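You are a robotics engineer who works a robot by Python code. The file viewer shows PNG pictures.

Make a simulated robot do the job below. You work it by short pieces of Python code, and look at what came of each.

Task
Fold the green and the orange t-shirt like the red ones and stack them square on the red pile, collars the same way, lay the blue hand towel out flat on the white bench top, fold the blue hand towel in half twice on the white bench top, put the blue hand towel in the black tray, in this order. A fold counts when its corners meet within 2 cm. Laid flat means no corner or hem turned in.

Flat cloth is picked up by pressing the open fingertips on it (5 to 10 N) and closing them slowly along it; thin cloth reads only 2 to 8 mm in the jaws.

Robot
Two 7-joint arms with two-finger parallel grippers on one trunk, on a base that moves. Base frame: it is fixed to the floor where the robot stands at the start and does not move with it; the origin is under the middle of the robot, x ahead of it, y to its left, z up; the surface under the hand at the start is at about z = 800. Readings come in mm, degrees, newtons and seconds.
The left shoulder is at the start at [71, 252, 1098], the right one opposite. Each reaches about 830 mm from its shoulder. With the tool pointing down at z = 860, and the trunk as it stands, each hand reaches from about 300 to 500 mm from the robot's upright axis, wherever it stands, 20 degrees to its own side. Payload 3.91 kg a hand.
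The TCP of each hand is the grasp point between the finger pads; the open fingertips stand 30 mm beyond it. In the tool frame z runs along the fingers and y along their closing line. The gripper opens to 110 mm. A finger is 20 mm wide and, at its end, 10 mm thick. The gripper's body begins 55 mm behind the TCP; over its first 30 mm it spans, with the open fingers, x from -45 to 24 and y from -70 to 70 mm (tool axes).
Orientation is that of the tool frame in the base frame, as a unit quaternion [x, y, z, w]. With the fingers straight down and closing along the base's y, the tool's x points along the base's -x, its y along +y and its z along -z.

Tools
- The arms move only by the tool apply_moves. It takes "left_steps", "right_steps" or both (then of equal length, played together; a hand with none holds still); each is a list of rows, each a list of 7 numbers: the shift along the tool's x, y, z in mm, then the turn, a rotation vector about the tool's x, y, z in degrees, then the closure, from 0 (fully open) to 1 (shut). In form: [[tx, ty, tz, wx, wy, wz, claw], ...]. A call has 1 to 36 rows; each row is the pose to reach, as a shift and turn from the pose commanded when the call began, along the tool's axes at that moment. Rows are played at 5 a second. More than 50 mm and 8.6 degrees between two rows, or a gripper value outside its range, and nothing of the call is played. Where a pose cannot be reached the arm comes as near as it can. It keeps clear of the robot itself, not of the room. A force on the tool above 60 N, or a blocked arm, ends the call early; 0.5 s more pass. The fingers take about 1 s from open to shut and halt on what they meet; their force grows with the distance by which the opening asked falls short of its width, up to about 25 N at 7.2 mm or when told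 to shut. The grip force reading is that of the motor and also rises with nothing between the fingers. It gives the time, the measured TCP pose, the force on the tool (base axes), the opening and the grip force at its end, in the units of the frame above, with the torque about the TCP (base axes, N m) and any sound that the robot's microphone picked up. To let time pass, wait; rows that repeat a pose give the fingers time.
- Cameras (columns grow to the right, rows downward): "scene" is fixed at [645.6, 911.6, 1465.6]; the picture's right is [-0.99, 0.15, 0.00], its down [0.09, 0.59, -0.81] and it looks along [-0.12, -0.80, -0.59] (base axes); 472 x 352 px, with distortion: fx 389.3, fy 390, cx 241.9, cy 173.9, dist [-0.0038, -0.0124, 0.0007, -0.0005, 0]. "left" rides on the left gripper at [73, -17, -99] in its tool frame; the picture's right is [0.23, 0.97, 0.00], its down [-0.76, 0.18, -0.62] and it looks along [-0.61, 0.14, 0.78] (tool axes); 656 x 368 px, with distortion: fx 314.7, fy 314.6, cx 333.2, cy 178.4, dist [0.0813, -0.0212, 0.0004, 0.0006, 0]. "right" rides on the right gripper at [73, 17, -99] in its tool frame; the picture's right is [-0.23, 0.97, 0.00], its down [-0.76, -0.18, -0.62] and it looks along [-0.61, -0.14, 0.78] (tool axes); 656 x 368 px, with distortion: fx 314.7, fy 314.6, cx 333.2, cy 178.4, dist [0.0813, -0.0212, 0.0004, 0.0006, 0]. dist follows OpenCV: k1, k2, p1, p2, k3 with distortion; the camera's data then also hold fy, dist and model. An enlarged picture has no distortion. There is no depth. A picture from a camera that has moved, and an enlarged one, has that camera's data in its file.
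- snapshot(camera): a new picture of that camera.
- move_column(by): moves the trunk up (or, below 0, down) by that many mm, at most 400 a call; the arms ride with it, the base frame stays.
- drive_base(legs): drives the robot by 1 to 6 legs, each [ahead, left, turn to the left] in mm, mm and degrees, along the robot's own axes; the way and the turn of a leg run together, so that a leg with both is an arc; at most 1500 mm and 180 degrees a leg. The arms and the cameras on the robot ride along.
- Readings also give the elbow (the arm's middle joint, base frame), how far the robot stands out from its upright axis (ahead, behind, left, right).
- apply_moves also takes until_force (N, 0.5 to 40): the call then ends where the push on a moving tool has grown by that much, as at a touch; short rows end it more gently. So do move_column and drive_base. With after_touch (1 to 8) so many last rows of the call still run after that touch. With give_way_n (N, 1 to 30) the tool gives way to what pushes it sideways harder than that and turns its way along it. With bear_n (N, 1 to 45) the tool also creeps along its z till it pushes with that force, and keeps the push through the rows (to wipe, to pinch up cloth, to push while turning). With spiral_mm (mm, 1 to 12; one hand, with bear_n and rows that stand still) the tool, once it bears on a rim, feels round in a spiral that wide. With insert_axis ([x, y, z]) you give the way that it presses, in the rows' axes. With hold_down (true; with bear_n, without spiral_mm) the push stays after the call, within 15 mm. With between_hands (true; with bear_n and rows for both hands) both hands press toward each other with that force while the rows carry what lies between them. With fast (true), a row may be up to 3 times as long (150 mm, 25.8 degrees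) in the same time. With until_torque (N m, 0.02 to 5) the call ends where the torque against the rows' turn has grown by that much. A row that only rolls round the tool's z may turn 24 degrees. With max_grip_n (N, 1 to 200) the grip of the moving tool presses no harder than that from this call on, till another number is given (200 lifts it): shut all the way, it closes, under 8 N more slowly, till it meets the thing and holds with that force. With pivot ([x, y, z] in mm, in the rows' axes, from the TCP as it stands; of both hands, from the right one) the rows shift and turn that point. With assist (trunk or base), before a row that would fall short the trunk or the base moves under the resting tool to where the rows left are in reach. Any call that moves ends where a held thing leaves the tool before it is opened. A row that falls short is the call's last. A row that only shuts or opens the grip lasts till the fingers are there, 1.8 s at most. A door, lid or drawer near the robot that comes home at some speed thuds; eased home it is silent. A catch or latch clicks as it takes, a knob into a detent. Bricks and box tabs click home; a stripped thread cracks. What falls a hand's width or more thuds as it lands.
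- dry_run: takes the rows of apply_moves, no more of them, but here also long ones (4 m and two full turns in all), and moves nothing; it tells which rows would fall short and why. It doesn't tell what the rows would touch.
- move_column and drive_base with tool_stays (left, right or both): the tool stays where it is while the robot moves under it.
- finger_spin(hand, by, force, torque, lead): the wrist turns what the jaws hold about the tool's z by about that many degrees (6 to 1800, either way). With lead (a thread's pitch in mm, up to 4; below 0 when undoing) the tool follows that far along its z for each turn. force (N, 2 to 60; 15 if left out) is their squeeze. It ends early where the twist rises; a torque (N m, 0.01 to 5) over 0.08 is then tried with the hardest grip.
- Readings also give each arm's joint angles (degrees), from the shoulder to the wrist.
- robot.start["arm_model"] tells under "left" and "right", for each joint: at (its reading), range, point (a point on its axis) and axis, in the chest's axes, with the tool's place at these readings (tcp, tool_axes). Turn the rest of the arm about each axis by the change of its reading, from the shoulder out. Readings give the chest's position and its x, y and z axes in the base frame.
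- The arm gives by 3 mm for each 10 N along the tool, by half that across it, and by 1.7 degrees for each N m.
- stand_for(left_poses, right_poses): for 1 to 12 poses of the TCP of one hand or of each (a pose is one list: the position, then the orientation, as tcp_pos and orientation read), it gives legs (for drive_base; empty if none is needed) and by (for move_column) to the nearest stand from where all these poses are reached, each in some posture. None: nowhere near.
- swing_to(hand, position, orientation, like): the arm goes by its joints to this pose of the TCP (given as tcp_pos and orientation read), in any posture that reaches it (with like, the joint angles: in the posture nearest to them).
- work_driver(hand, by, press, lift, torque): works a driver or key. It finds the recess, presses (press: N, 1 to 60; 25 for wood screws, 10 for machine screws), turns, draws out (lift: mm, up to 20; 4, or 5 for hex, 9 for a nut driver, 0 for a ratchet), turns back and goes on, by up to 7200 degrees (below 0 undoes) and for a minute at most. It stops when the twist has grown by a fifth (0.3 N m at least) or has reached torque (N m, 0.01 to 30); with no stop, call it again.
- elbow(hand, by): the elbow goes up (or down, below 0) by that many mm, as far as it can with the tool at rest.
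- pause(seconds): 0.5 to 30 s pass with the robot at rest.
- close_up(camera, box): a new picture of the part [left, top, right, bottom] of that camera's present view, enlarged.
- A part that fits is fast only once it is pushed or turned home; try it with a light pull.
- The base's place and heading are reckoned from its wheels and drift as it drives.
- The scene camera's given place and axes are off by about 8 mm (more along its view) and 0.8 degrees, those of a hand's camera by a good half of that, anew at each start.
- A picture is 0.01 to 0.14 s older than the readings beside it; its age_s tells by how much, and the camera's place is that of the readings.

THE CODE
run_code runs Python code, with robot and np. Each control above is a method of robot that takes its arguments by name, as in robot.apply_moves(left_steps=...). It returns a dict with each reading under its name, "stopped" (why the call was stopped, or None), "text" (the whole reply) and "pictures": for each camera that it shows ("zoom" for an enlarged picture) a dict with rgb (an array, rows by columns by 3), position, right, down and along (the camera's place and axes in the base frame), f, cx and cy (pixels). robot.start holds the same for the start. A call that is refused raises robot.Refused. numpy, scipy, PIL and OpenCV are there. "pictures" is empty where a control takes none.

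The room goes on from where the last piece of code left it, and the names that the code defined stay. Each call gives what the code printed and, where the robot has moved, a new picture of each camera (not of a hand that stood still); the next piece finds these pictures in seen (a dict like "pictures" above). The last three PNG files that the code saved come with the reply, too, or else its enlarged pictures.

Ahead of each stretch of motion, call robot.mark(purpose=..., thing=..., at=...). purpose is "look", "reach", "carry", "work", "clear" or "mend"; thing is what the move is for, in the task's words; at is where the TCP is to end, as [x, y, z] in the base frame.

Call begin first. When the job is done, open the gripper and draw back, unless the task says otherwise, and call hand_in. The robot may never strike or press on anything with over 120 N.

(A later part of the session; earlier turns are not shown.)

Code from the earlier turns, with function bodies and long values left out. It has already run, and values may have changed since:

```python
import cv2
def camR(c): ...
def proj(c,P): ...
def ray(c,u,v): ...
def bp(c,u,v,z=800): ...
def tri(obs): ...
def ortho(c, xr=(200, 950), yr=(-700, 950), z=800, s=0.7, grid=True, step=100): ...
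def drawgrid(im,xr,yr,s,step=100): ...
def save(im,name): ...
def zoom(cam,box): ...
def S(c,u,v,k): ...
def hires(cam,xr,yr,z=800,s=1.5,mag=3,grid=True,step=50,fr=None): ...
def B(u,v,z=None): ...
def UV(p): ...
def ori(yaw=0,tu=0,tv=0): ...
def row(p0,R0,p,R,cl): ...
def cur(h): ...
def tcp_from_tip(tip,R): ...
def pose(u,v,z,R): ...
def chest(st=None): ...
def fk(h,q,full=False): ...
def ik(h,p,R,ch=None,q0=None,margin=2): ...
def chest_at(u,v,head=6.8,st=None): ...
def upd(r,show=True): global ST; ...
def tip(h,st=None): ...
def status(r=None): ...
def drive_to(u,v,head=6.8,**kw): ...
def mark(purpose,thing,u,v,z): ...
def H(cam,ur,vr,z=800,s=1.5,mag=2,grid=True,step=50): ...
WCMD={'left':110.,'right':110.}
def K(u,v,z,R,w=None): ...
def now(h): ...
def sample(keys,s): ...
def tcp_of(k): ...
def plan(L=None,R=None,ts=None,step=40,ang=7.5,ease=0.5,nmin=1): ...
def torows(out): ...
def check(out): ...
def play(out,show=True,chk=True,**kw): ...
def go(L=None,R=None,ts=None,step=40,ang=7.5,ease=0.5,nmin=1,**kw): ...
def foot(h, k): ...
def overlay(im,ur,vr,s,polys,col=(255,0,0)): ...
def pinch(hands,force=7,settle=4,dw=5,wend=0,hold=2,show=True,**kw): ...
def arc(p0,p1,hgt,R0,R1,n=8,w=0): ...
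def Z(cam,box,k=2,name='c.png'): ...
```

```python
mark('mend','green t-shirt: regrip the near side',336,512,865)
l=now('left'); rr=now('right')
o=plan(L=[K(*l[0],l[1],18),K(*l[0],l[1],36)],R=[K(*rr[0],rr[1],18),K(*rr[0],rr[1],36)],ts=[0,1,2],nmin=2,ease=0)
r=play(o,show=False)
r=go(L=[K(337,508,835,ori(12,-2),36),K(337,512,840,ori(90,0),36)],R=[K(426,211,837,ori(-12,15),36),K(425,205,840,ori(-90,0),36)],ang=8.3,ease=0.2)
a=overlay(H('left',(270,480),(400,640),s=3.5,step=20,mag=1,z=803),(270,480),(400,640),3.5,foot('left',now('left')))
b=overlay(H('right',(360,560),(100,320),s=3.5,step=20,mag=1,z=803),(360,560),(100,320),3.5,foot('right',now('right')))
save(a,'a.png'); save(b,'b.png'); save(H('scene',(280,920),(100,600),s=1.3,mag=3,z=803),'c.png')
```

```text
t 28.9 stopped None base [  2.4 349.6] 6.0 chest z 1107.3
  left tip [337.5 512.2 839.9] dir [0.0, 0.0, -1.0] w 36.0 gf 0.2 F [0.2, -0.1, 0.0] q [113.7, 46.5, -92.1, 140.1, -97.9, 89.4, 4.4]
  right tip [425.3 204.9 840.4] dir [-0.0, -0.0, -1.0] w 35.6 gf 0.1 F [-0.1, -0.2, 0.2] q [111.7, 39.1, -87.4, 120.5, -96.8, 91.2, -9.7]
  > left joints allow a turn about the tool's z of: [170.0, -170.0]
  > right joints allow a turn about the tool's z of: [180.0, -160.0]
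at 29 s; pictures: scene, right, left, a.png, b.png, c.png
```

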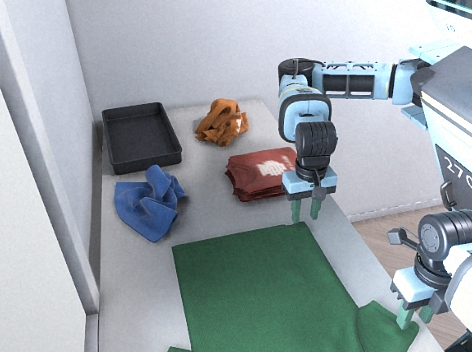

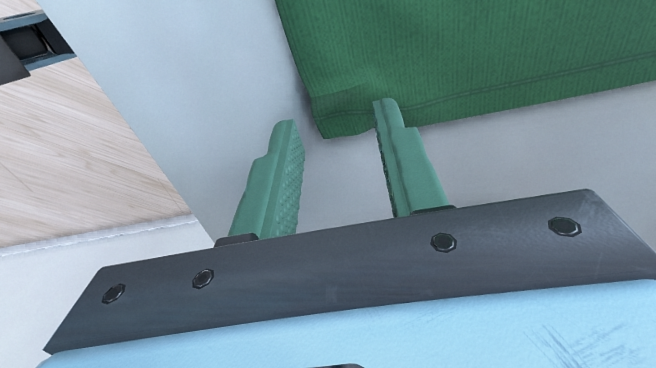

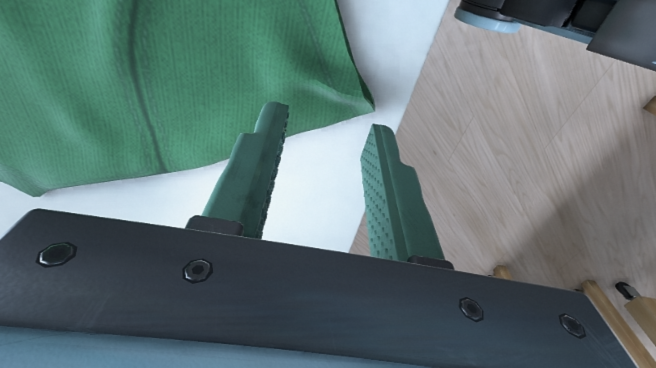

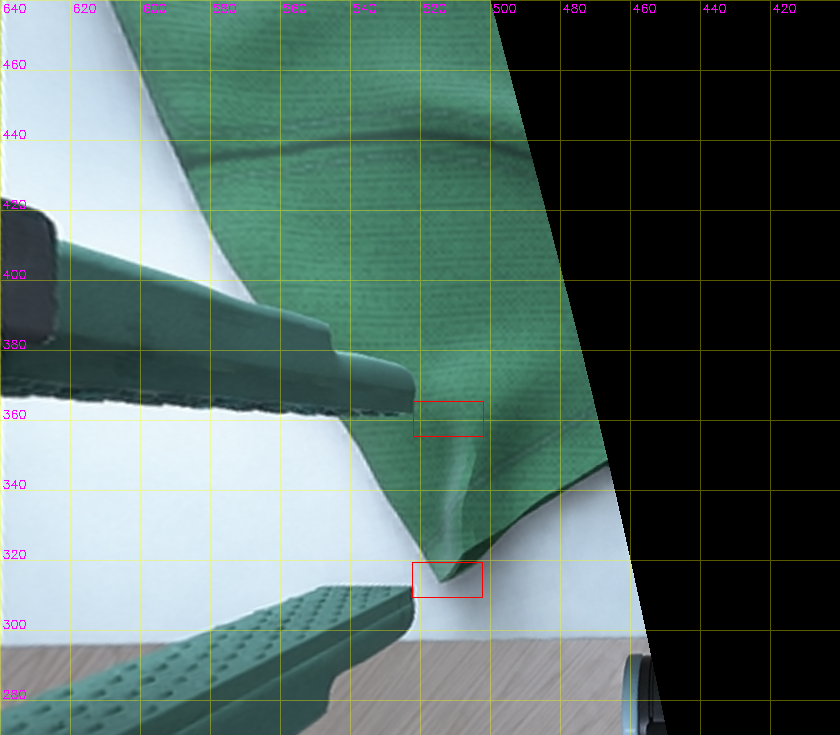

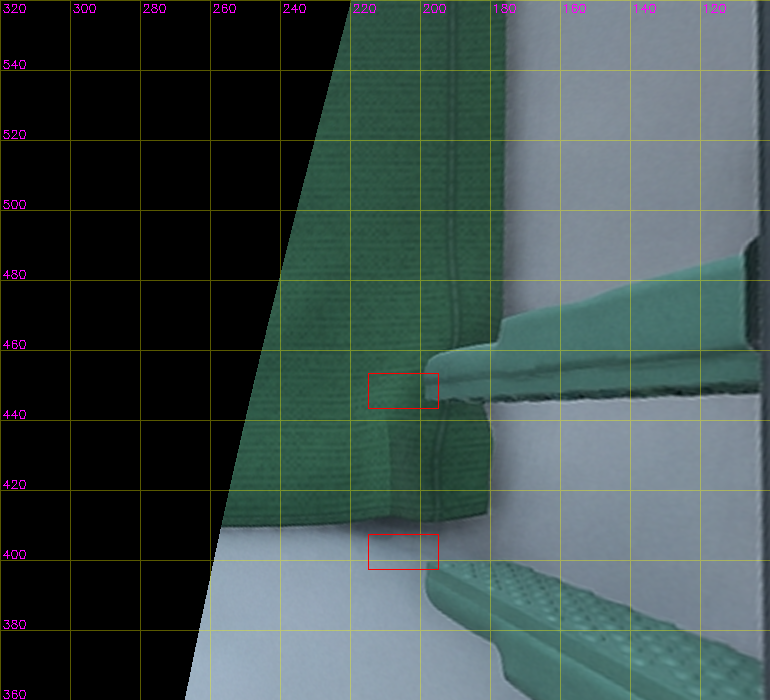

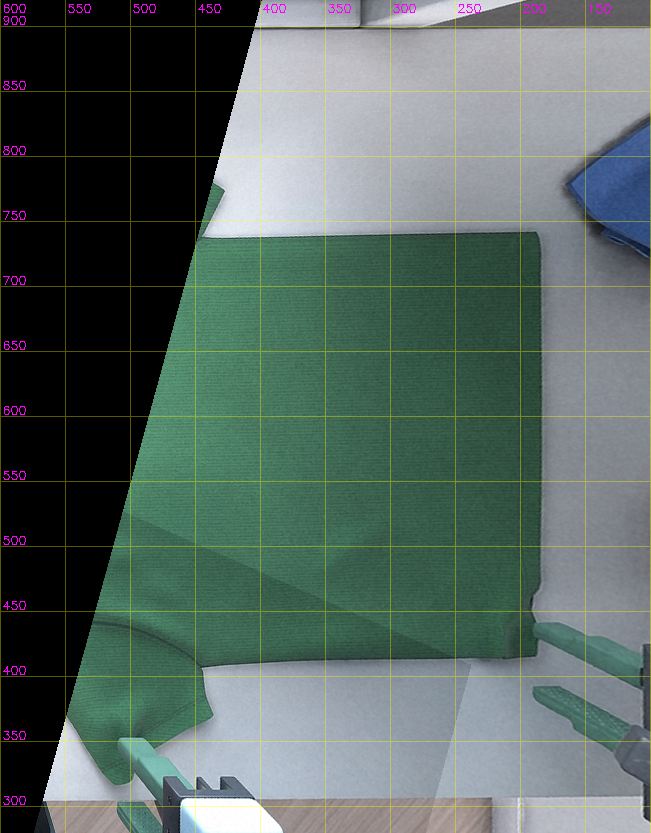

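```python
mark('reach','green t-shirt: near sleeve and hem corner',331,513,833)
r=go(L=[K(331,513,808,ori(90,0),36)],R=[K(425,198,807,ori(-90,0),36)],step=14,show=False)
r=pinch(['left','right'],7,settle=3)
za=Z('left',[220,40,460,175],1.5,'a.png'); zb=Z('right',[220,40,460,175],1.5,'b.png')
```

```text
t 38.3 stopped None base [  2.4 349.6] 6.0 chest z 1107.6
  left tip [330.7 512.5 804.8] dir [-0.0, -0.01, -1.0] w 4.0 gf 6.1 F [-0.1, -1.3, 7.2] q [109.6, 47.0, -96.0, 139.9, -104.9, 86.3, 4.3]
  right tip [425.5 198.8 802.1] dir [0.01, -0.0, -1.0] w 4.0 gf 7.6 F [0.8, -0.7, 7.0] q [107.6, 40.1, -89.8, 119.8, -102.3, 88.0, -11.0]
  > left joints allow a turn about the tool's z of: [180.0, -170.0]
  > right joints allow a turn about the tool's z of: [190.0, -160.0]
at 38 s; pictures: scene, right, left, a.png, b.png
```

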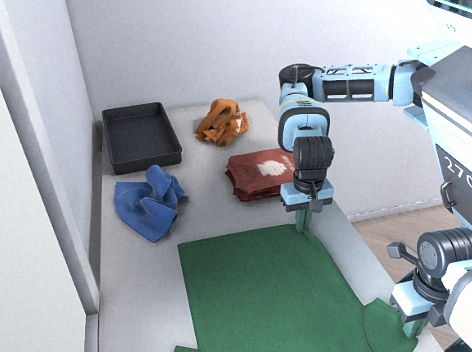

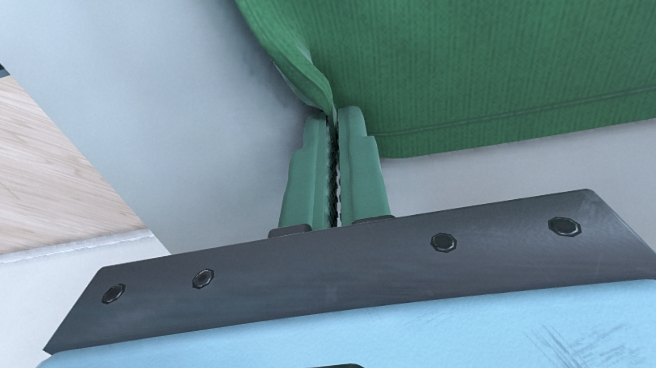

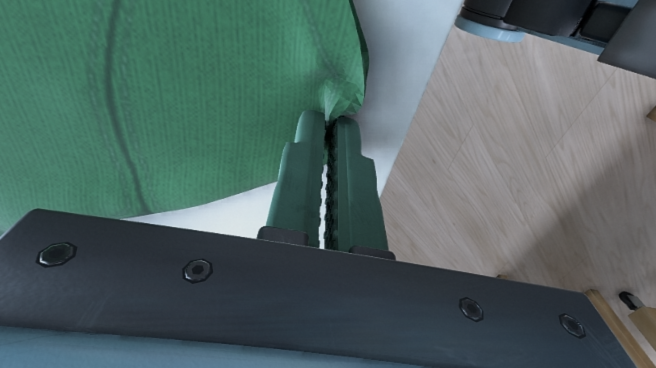

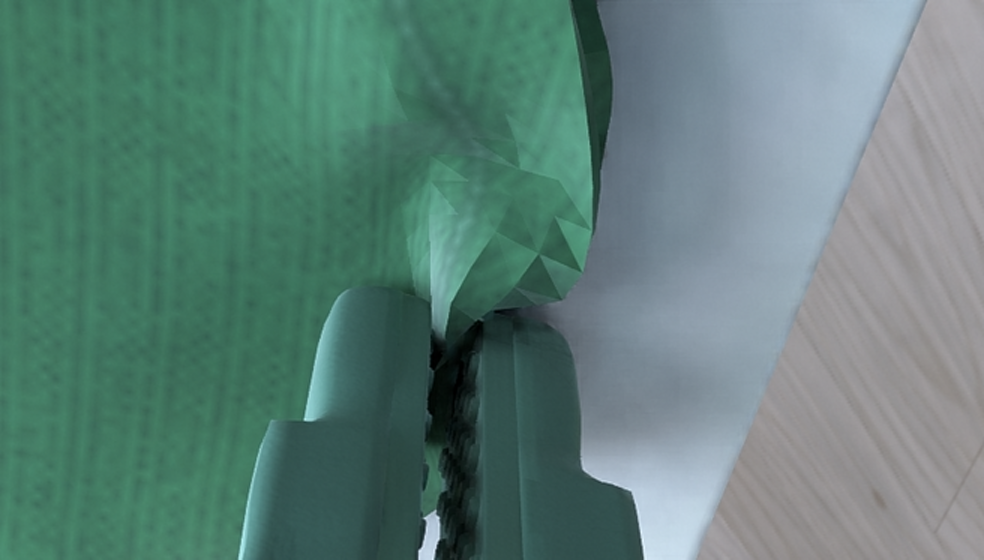

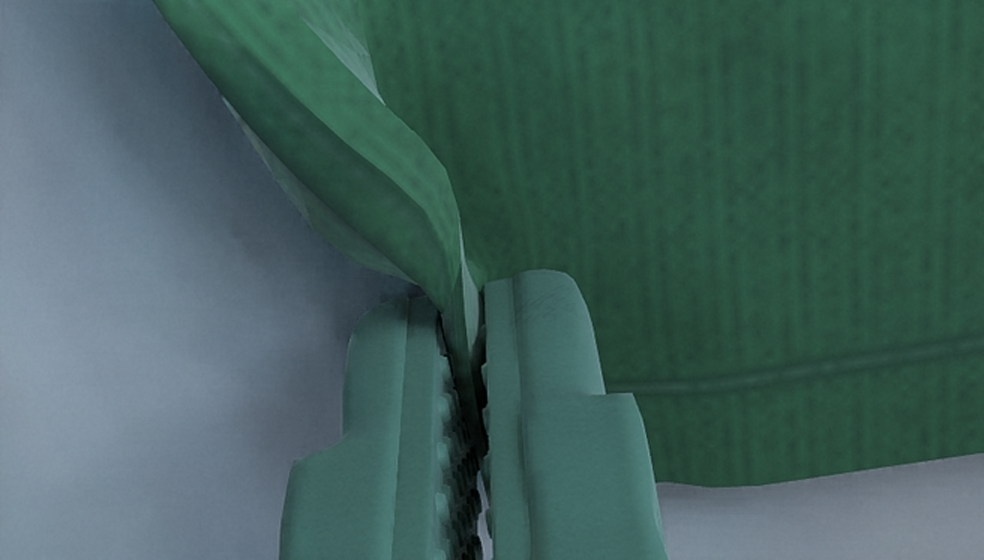

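```python
mark('work','green t-shirt: draw it nearer and lift the near side',256,513,872)
r=go(L=[K(305,513,825,ori(90,-8),0),K(243,513,845,ori(90,-25),0)],R=[K(398,198,815,ori(-90,-8),0),K(333,198,825,ori(-90,-25),0)],step=14,ang=4)
save(H('scene',(200,920),(100,600),s=1.3,mag=3,z=803),'c.png')
save(H('left',(220,620),(400,720),s=2,step=20,mag=1,z=803),'a.png'); save(H('right',(280,680),(60,320),s=2,step=20,mag=1,z=803),'b.png')
```

```text
t 40.5 stopped None base [  2.4 349.6] 6.0 chest z 1107.3
  left tip [242.9 513.  842.9] dir [-0.42, 0.01, -0.91] w 3.2 gf 4.8 F [0.3, -0.1, 0.0] q [109.6, 46.6, -91.8, 139.9, -76.9, 88.2, 3.8]
  right tip [332.2 198.  822.7] dir [-0.42, 0.01, -0.91] w 3.6 gf 6.9 F [0.0, 0.0, -0.3] q [104.9, 40.4, -86.6, 119.9, -78.5, 94.6, -10.3]
  > left joints allow a turn about the tool's z of: [180.0, -170.0]
  > right joints allow a turn about the tool's z of: [210.0, -160.0]
at 41 s; pictures: scene, right, left, c.png, a.png, b.png
```

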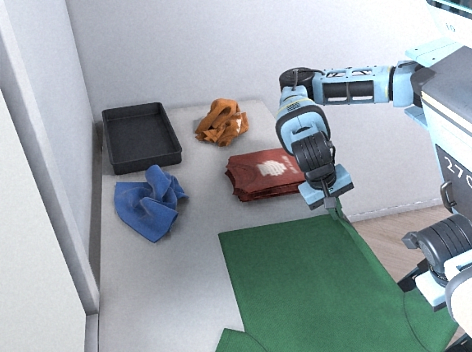

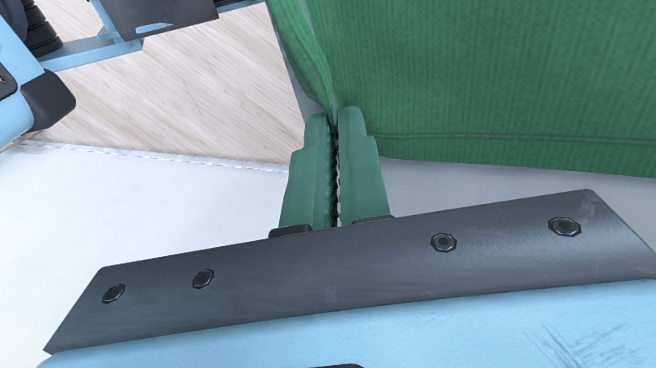

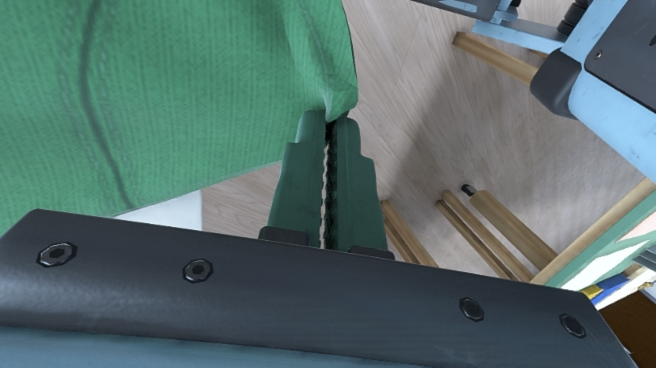

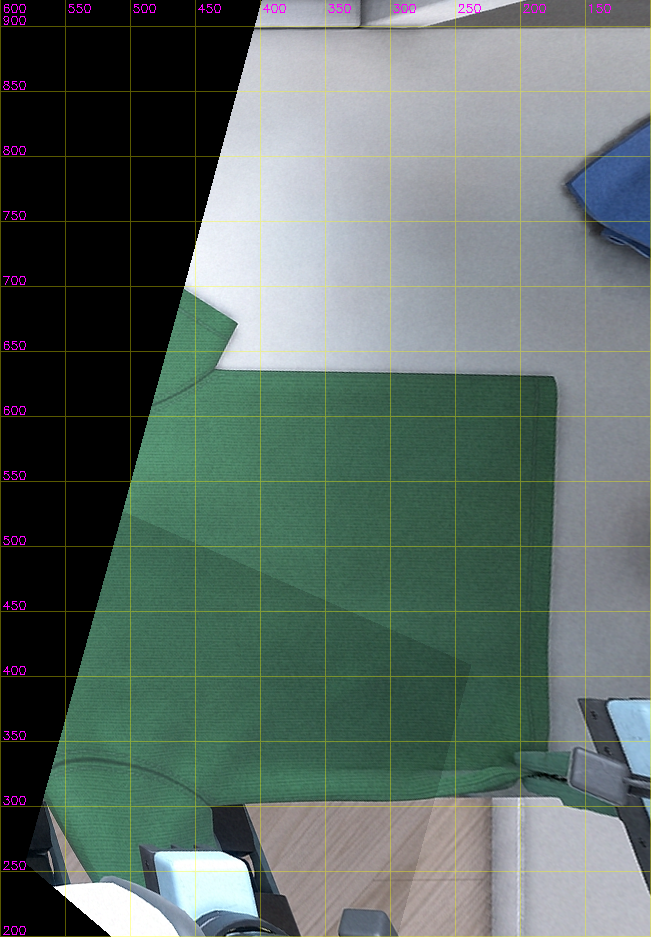

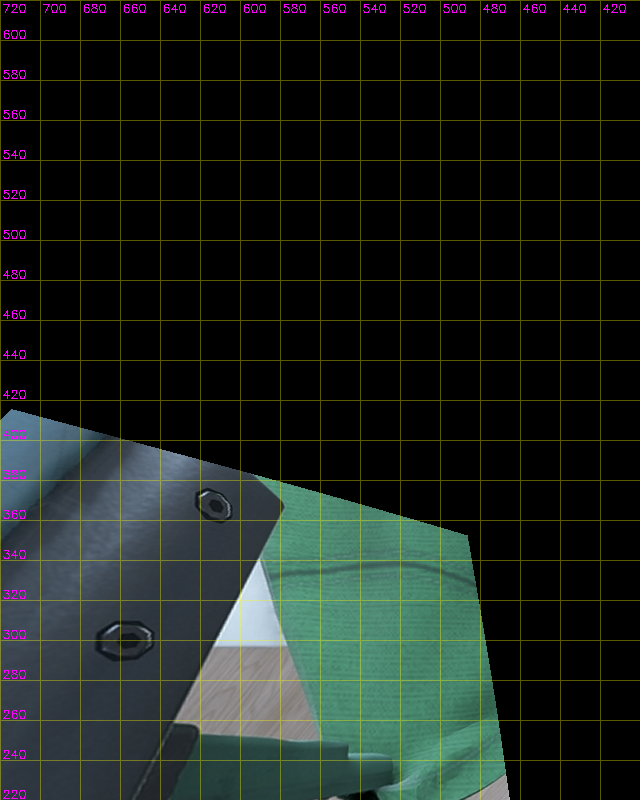

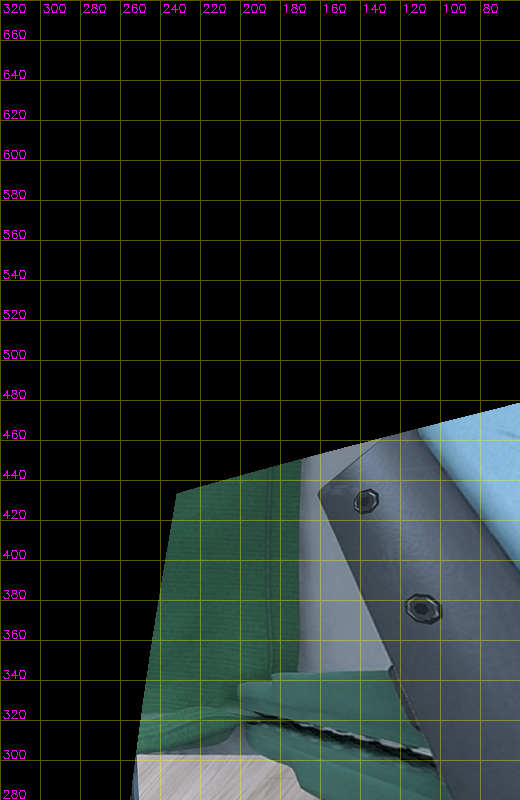

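```python
mark('work','green t-shirt: fold the near side in',510,513,842)
L=[K(305,513,892,ori(90,-25),0),K(375,513,926,ori(90,-25),0),K(440,512,873,ori(90,-27),0),K(498,511,815,ori(90,-30),0)]
R_=[K(348,198,836,ori(-90,-25),0),K(370,198,844,ori(-90,-25),0),K(388,198,831,ori(-90,-27),0),K(404,198,817,ori(-90,-30),0)]
r=go(L=L,R=R_,ts=[0,1,2,3,4],step=22,ease=0.3)
save(H('scene',(280,780),(100,600),s=1.6,mag=3,z=808),'c.png')
save(H('left',(300,620),(440,720),s=2.5,step=20,mag=1,z=808),'a.png'); save(H('right',(300,560),(100,320),s=2.5,step=20,mag=1,z=808),'b.png')
```

```text
t 45.1 stopped None base [  2.4 349.6] 6.0 chest z 1107.8
  left tip [497.1 510.7 814. ] dir [-0.5, -0.01, -0.86] w 3.6 gf 5.7 F [-0.2, 0.2, 0.7] q [110.0, 27.0, -90.3, 74.9, -74.1, 102.7, -39.6]
  right tip [403.5 198.  816.6] dir [-0.5, -0.0, -0.86] w 3.6 gf 7.3 F [-0.2, -0.1, 0.0] q [106.1, 33.6, -87.2, 98.9, -74.7, 100.1, -23.8]
  > left joints allow a turn about the tool's z of: [130.0, -220.0]
  > right joints allow a turn about the tool's z of: [200.0, -150.0]
at 45 s; pictures: scene, right, left, c.png, a.png, b.png
```

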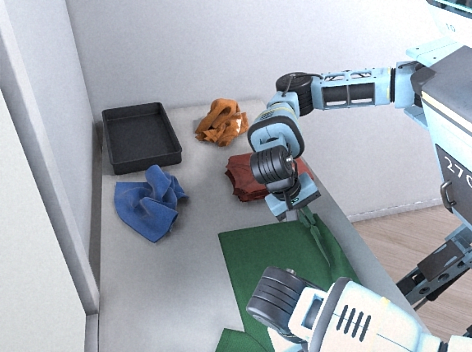

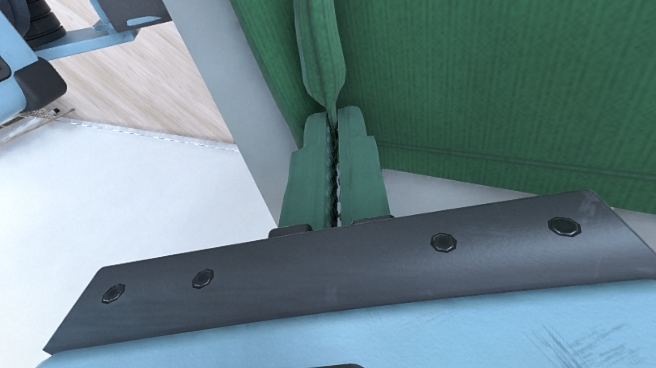

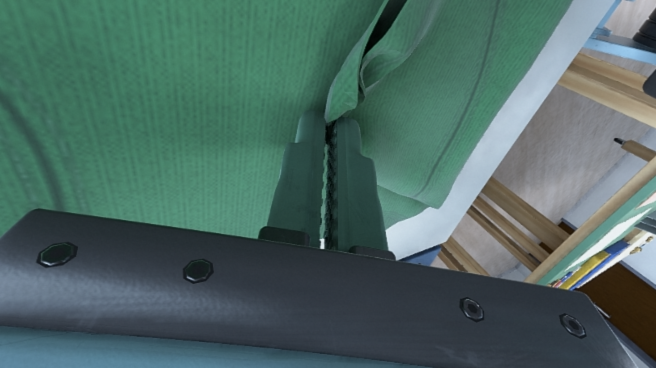

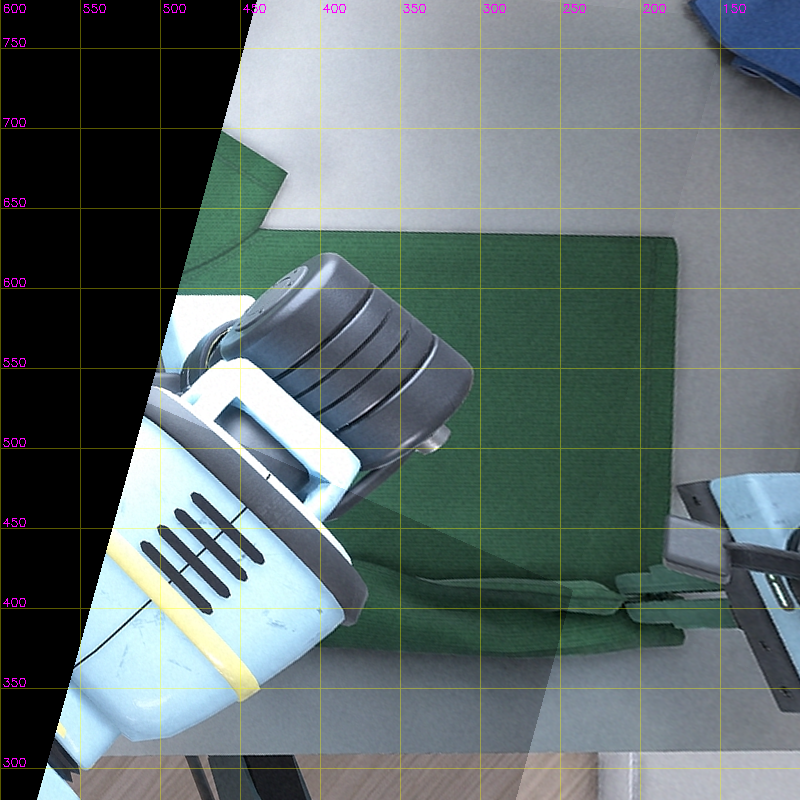

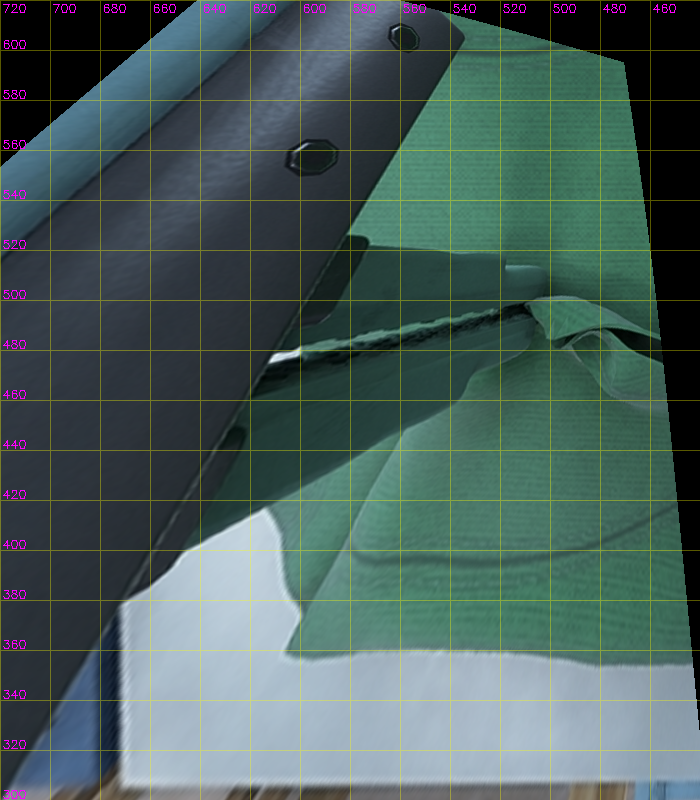

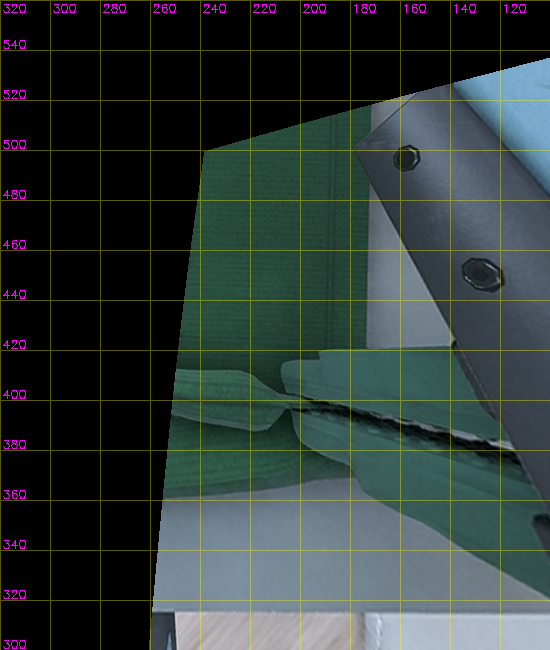

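```python
mark('clear','green t-shirt: let go of the near flap',535,511,870)
o={'left':[K(505,511,814,ori(90,-30),0),K(508,511,815,ori(90,-28),14),K(516,511,814,ori(90,-22),14),K(525,511,814,ori(90,-16),14),K(534,511,817,ori(90,-12),14)],
   'right':[K(406,198,815,ori(-90,-30),0),K(409,198,814,ori(-90,-28),14),K(417,198,812,ori(-90,-22),14),K(426,198,812,ori(-90,-16),14),K(435,198,815,ori(-90,-12),14)]}
r=play(o,show=False)
mark('reach','green t-shirt: far sleeve and hem corner',712,505,875)
r=go(L=[K(570,510,850,ori(90,-5),24),K(708,506,848,ori(90,4),36)],R=[K(475,197,850,ori(-90,-5),24),K(612,190,845,ori(-90,0),36)],step=35)
save(H('scene',(280,780),(100,600),s=1.6,mag=3,z=808),'c.png')
a=overlay(H('left',(560,800),(440,680),s=3,step=20,mag=1,z=803),(560,800),(440,680),3,foot('left',now('left')))
b=overlay(H('right',(480,700),(100,320),s=3,step=20,mag=1,z=803),(480,700),(100,320),3,foot('right',now('right')))
save(a,'a.png'); save(b,'b.png')
```

```text
t 48.7 stopped None base [  2.4 349.6] 6.0 chest z 1107.3
  left tip [708.3 506.3 847. ] dir [0.06, -0.0, -1.0] w 34.4 gf 0.1 F [-0.2, -0.2, 0.0] q [116.6, 10.8, -88.5, 39.3, -94.3, 84.7, -60.8]
  right tip [612.3 190.  845.1] dir [0.0, -0.0, -1.0] w 34.8 gf 0.1 F [-0.9, -0.1, -0.1] q [114.3, 24.9, -86.2, 73.9, -95.5, 90.0, -41.8]
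  > left joints allow a turn about the tool's z of: [110.0, -230.0]
  > right joints allow a turn about the tool's z of: [210.0, -130.0]
at 49 s; pictures: scene, right, left, c.png, a.png, b.png
```

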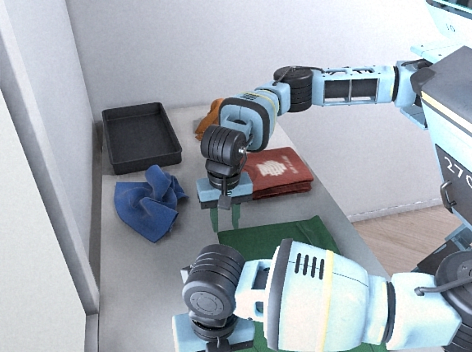

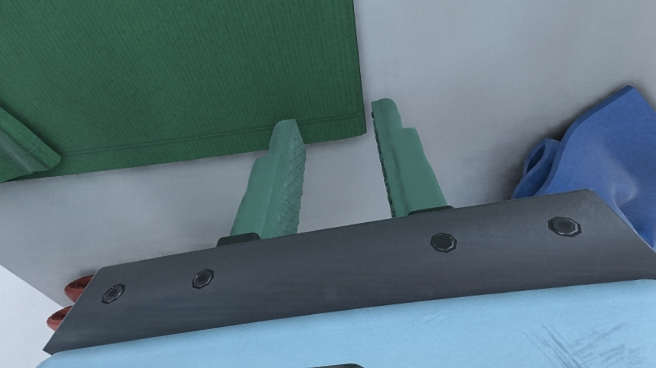

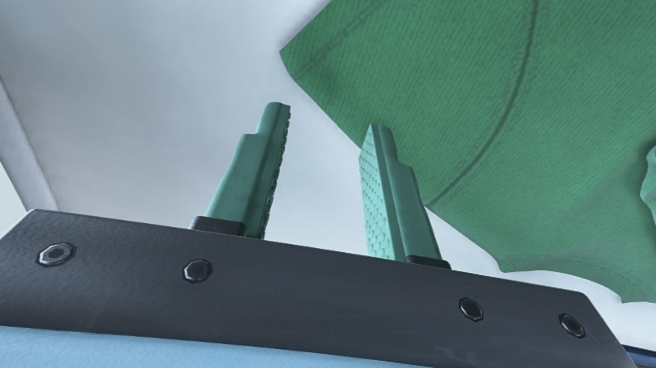

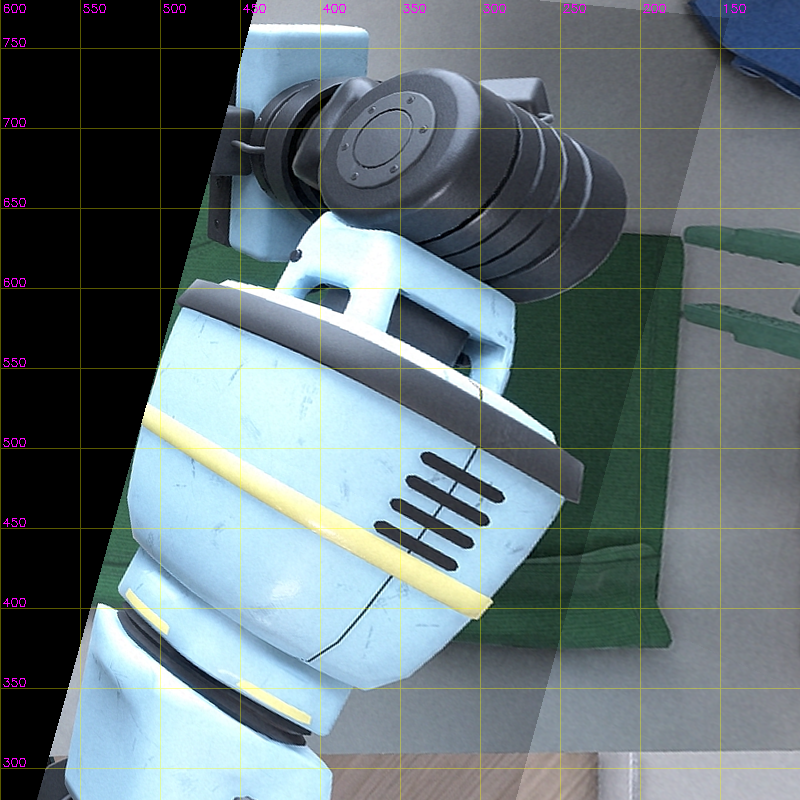

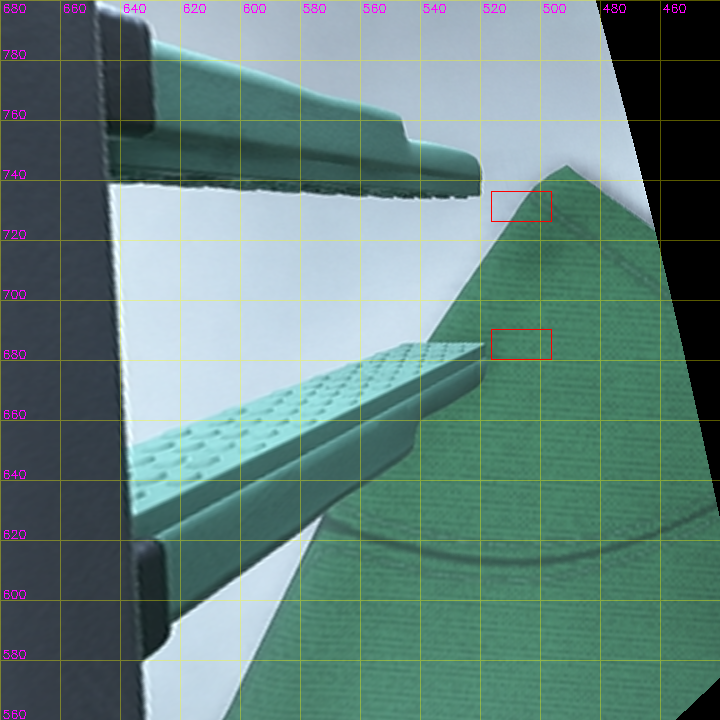

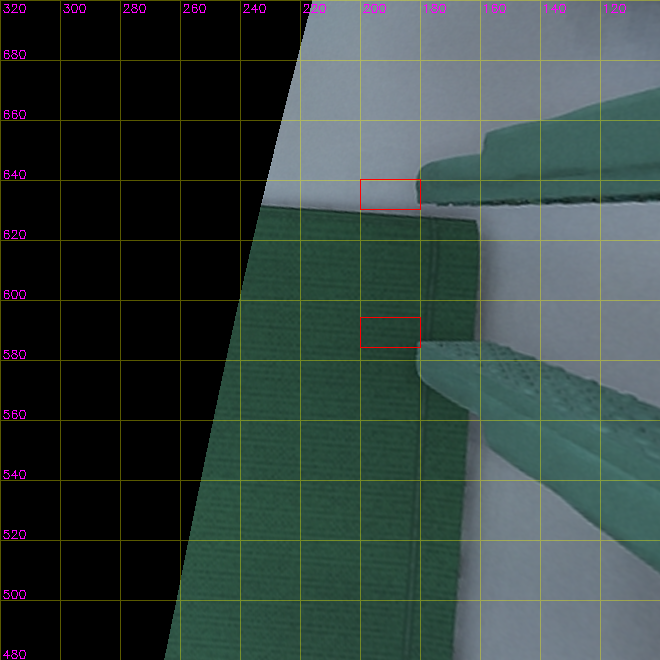

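```python
save(H('left',(380,800),(400,700),s=2.2,step=20,mag=2,z=804),'a.png'); save(H('right',(340,680),(100,340),s=2.5,step=20,mag=2,z=804),'b.png')
for u,v,t in ((728,492,4),(728,492,8),(728,492,12)):
    R=ori(90,t); p0,R0=cur('left'); print(t,robot.dry_run(left_steps=[row(p0,R0,tcp_from_tip(B(u,v,803),R),R,0.6)])['text'][:200], ik('left',tcp_from_tip(B(u,v,803),R),R))
```

```text
4 left hand would fall short: row 1 (row 1: the arm is stretched; short by 6.0 mm and 0.0 degrees; the last pose is in reach with the trunk moved by -50.0 mm; with assist the robot looks for a place fro (array([113.1,  -3.9, -88.5,  10.7, -94.3,  79.4, -74.4]), 3.3, 0.4)
8 every row is in reach (array([112.8,   5.6, -89.5,  31.1, -97.2,  76.6, -63. ]), 0.0, 0.0)
12 every row is in reach (array([112.9,  10.9, -91.2,  42.5, -99.6,  73.2, -56. ]), 0.0, 0.0)
at 49 s; pictures: scene, a.png, b.png
```

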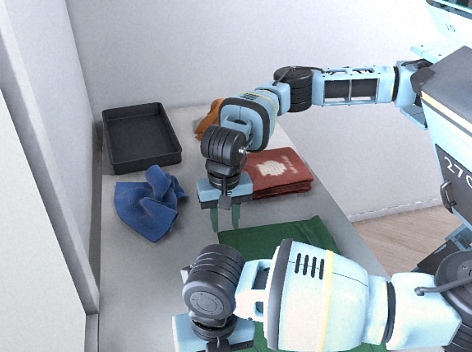

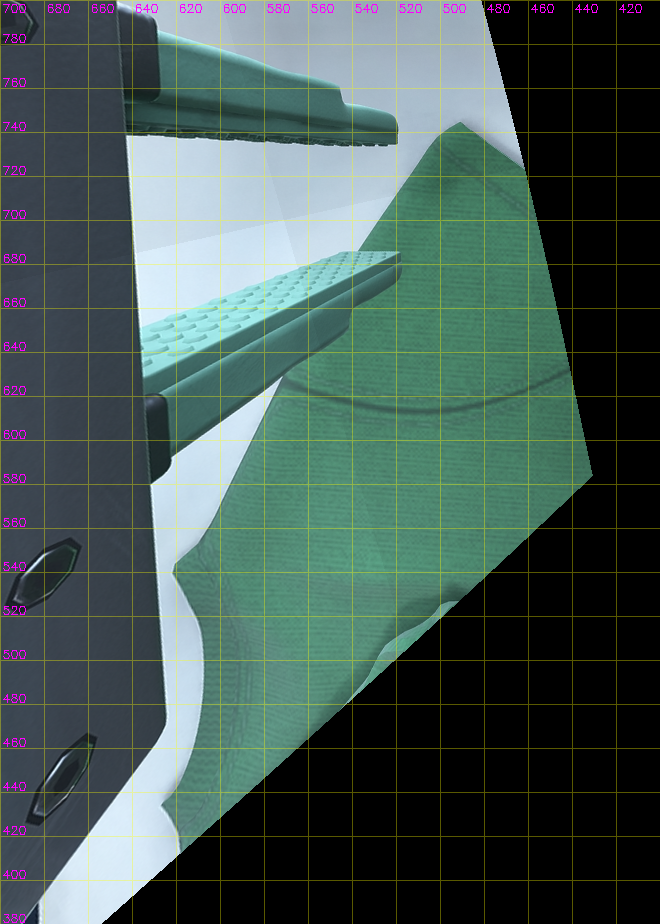

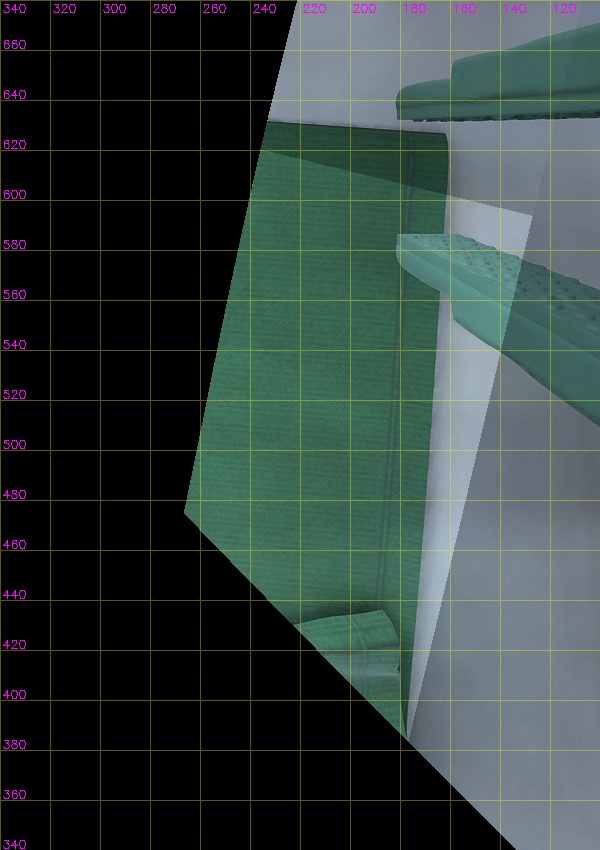

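```python
def pinch2(shifts,force=7,settle=3,n=5,hold=2,show=True,**kw):
    """shifts: {hand: (du,dv)} total shift of the TCP in bench coords while the jaws shut"""
    d={}
    for h,sh in shifts.items():
        p0,R0=cur(h); w0=WCMD[h]; t=R0.inv().apply(np.array(list(B(sh[0],sh[1]))+[sh[2] if len(sh)>2 else 0.]))
        fs=[0]*settle+list(np.linspace(0,1,n+1)[1:])+[1]*hold
        d[h+'_steps']=[[float(t[0]*f),float(t[1]*f),float(t[2]*f),0,0,0,float(1-w0*(1-f)/110)] for f in fs]; WCMD[h]=0.
    return upd(robot.apply_moves(bear_n=force,**d,**kw),show)
mark('reach','green t-shirt: far sleeve and hem corner',714,495,835)
r=go(L=[K(713,497,828,ori(87,2),36),K(714,495,810,ori(87,2),36)],R=[K(613,182,825,ori(-93,0),36),K(613,180,807,ori(-93,0),36)],step=15)
if r:
    r=pinch2({'left':(-16,1),'right':(-16,1)},7,settle=3,n=6)
    za=Z('left',[220,40,460,175],1.5,'a.png'); zb=Z('right',[220,40,460,175],1.5,'b.png')
```

```text
t 49.8 stopped None base [  2.4 349.6] 6.0 chest z 1107.3
  left tip [713.8 495.2 809.7] dir [0.04, 0.01, -1.0] w 34.4 gf 0.0 F [-0.1, 0.1, 0.0] q [113.6, 2.5, -89.1, 23.9, -94.4, 82.4, -70.3]
  right tip [612.8 179.1 806.5] dir [0.0, -0.0, -1.0] w 34.8 gf 0.1 F [-0.4, -0.3, 0.1] q [110.9, 25.7, -87.3, 73.1, -97.6, 86.5, -40.1]
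  > left joints allow a turn about the tool's z of: [100.0, -240.0]
  > right joints allow a turn about the tool's z of: [210.0, -130.0]
t 52.2 stopped None base [  2.4 349.6] 6.0 chest z 1107.3
  left tip [698.7 495.8 807.5] dir [0.04, -0.0, -1.0] w 3.2 gf 25.3 F [1.6, -0.1, 6.3] q [113.2, 9.5, -89.4, 38.7, -94.9, 82.3, -62.6]
  right tip [597.5 180.9 802.2] dir [0.01, 0.0, -1.0] w 6.4 gf 2.8 F [1.1, -0.9, 9.0] q [110.1, 27.6, -87.4, 78.0, -98.4, 86.0, -37.1]
  > left joints allow a turn about the tool's z of: [110.0, -230.0]
  > right joints allow a turn about the tool's z of: [210.0, -130.0]
at 52 s; pictures: scene, right, left, a.png, b.png
```

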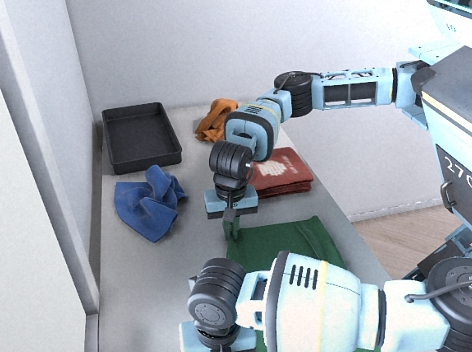

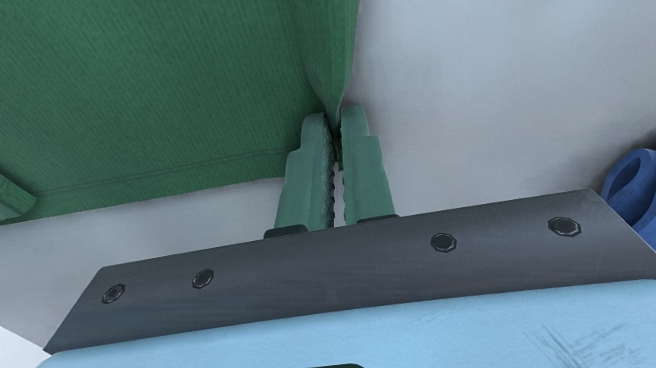

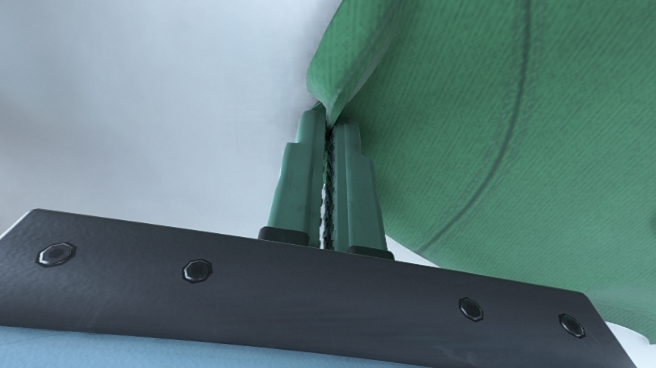

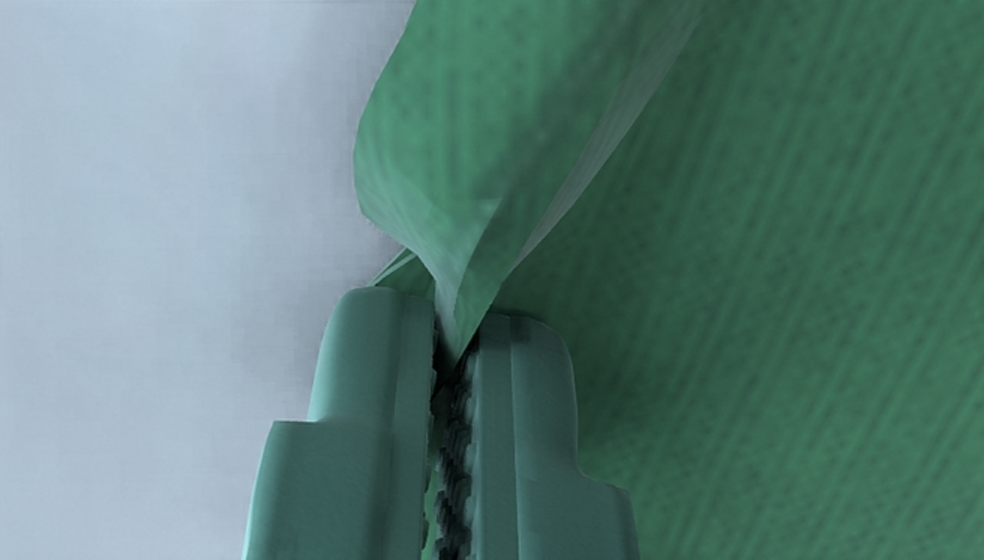

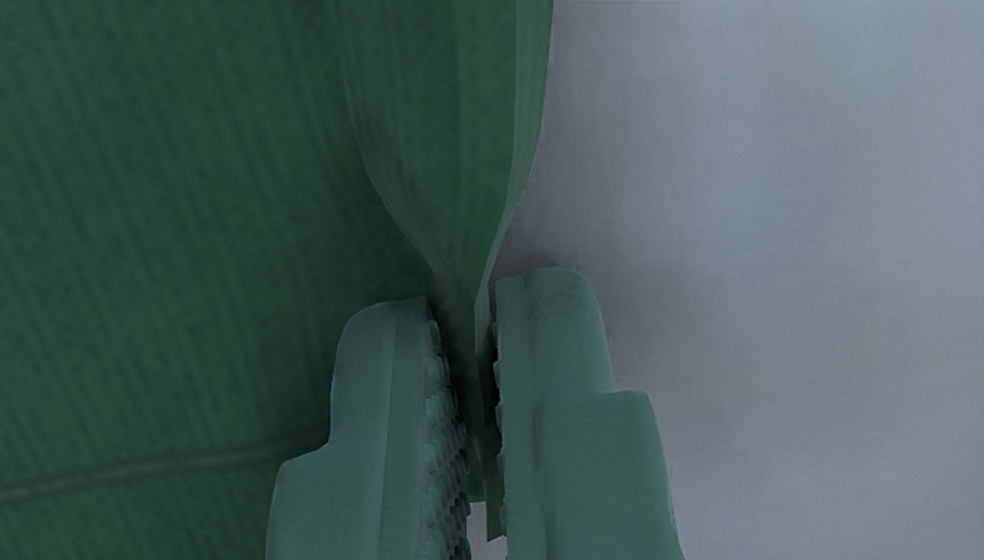

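```python
mark('work','green t-shirt: fold the far side in',440,509,848)
def mix(a,b,f): return np.array(a,float)*(1-f)+np.array(b,float)*f
L=[K(645,499,866,ori(87,8),0),K(574,502,926,ori(87,18),0),K(512,506,878,ori(87,27),0),K(457,509,824,ori(87,35),0)]
R_=[K(580,182,826,ori(-93,8),0),K(555,183,843,ori(-93,18),0),K(535,184,831,ori(-93,27),0),K(517,185,816,ori(-93,35),0)]
r=go(L=L,R=R_,ts=[0,1,2,3,4],step=22,ease=0.4)
save(H('scene',(280,780),(100,600),s=1.6,mag=3,z=808),'c.png')
save(H('left',(340,660),(440,720),s=2.5,step=20,mag=1,z=812),'a.png'); save(H('right',(340,640),(100,320),s=2.5,step=20,mag=1,z=810),'b.png')
```

```text
t 57.5 stopped None base [  2.4 349.6] 6.0 chest z 1107.7
  left tip [456.4 510.  821.5] dir [0.57, 0.0, -0.82] w 3.2 gf 25.0 F [0.3, 0.0, 0.1] q [109.3, 45.4, -100.6, 138.3, -142.9, 88.0, 4.5]
  right tip [516.3 184.3 811.8] dir [0.57, -0.0, -0.82] w 3.6 gf 25.3 F [-0.2, -0.4, 0.3] q [105.0, 43.8, -93.8, 125.8, -142.0, 81.7, -0.5]
  > left joints allow a turn about the tool's z of: [210.0, -210.0]
  > right joints allow a turn about the tool's z of: [210.0, -210.0]
at 58 s; pictures: scene, right, left, c.png, a.png, b.png
```

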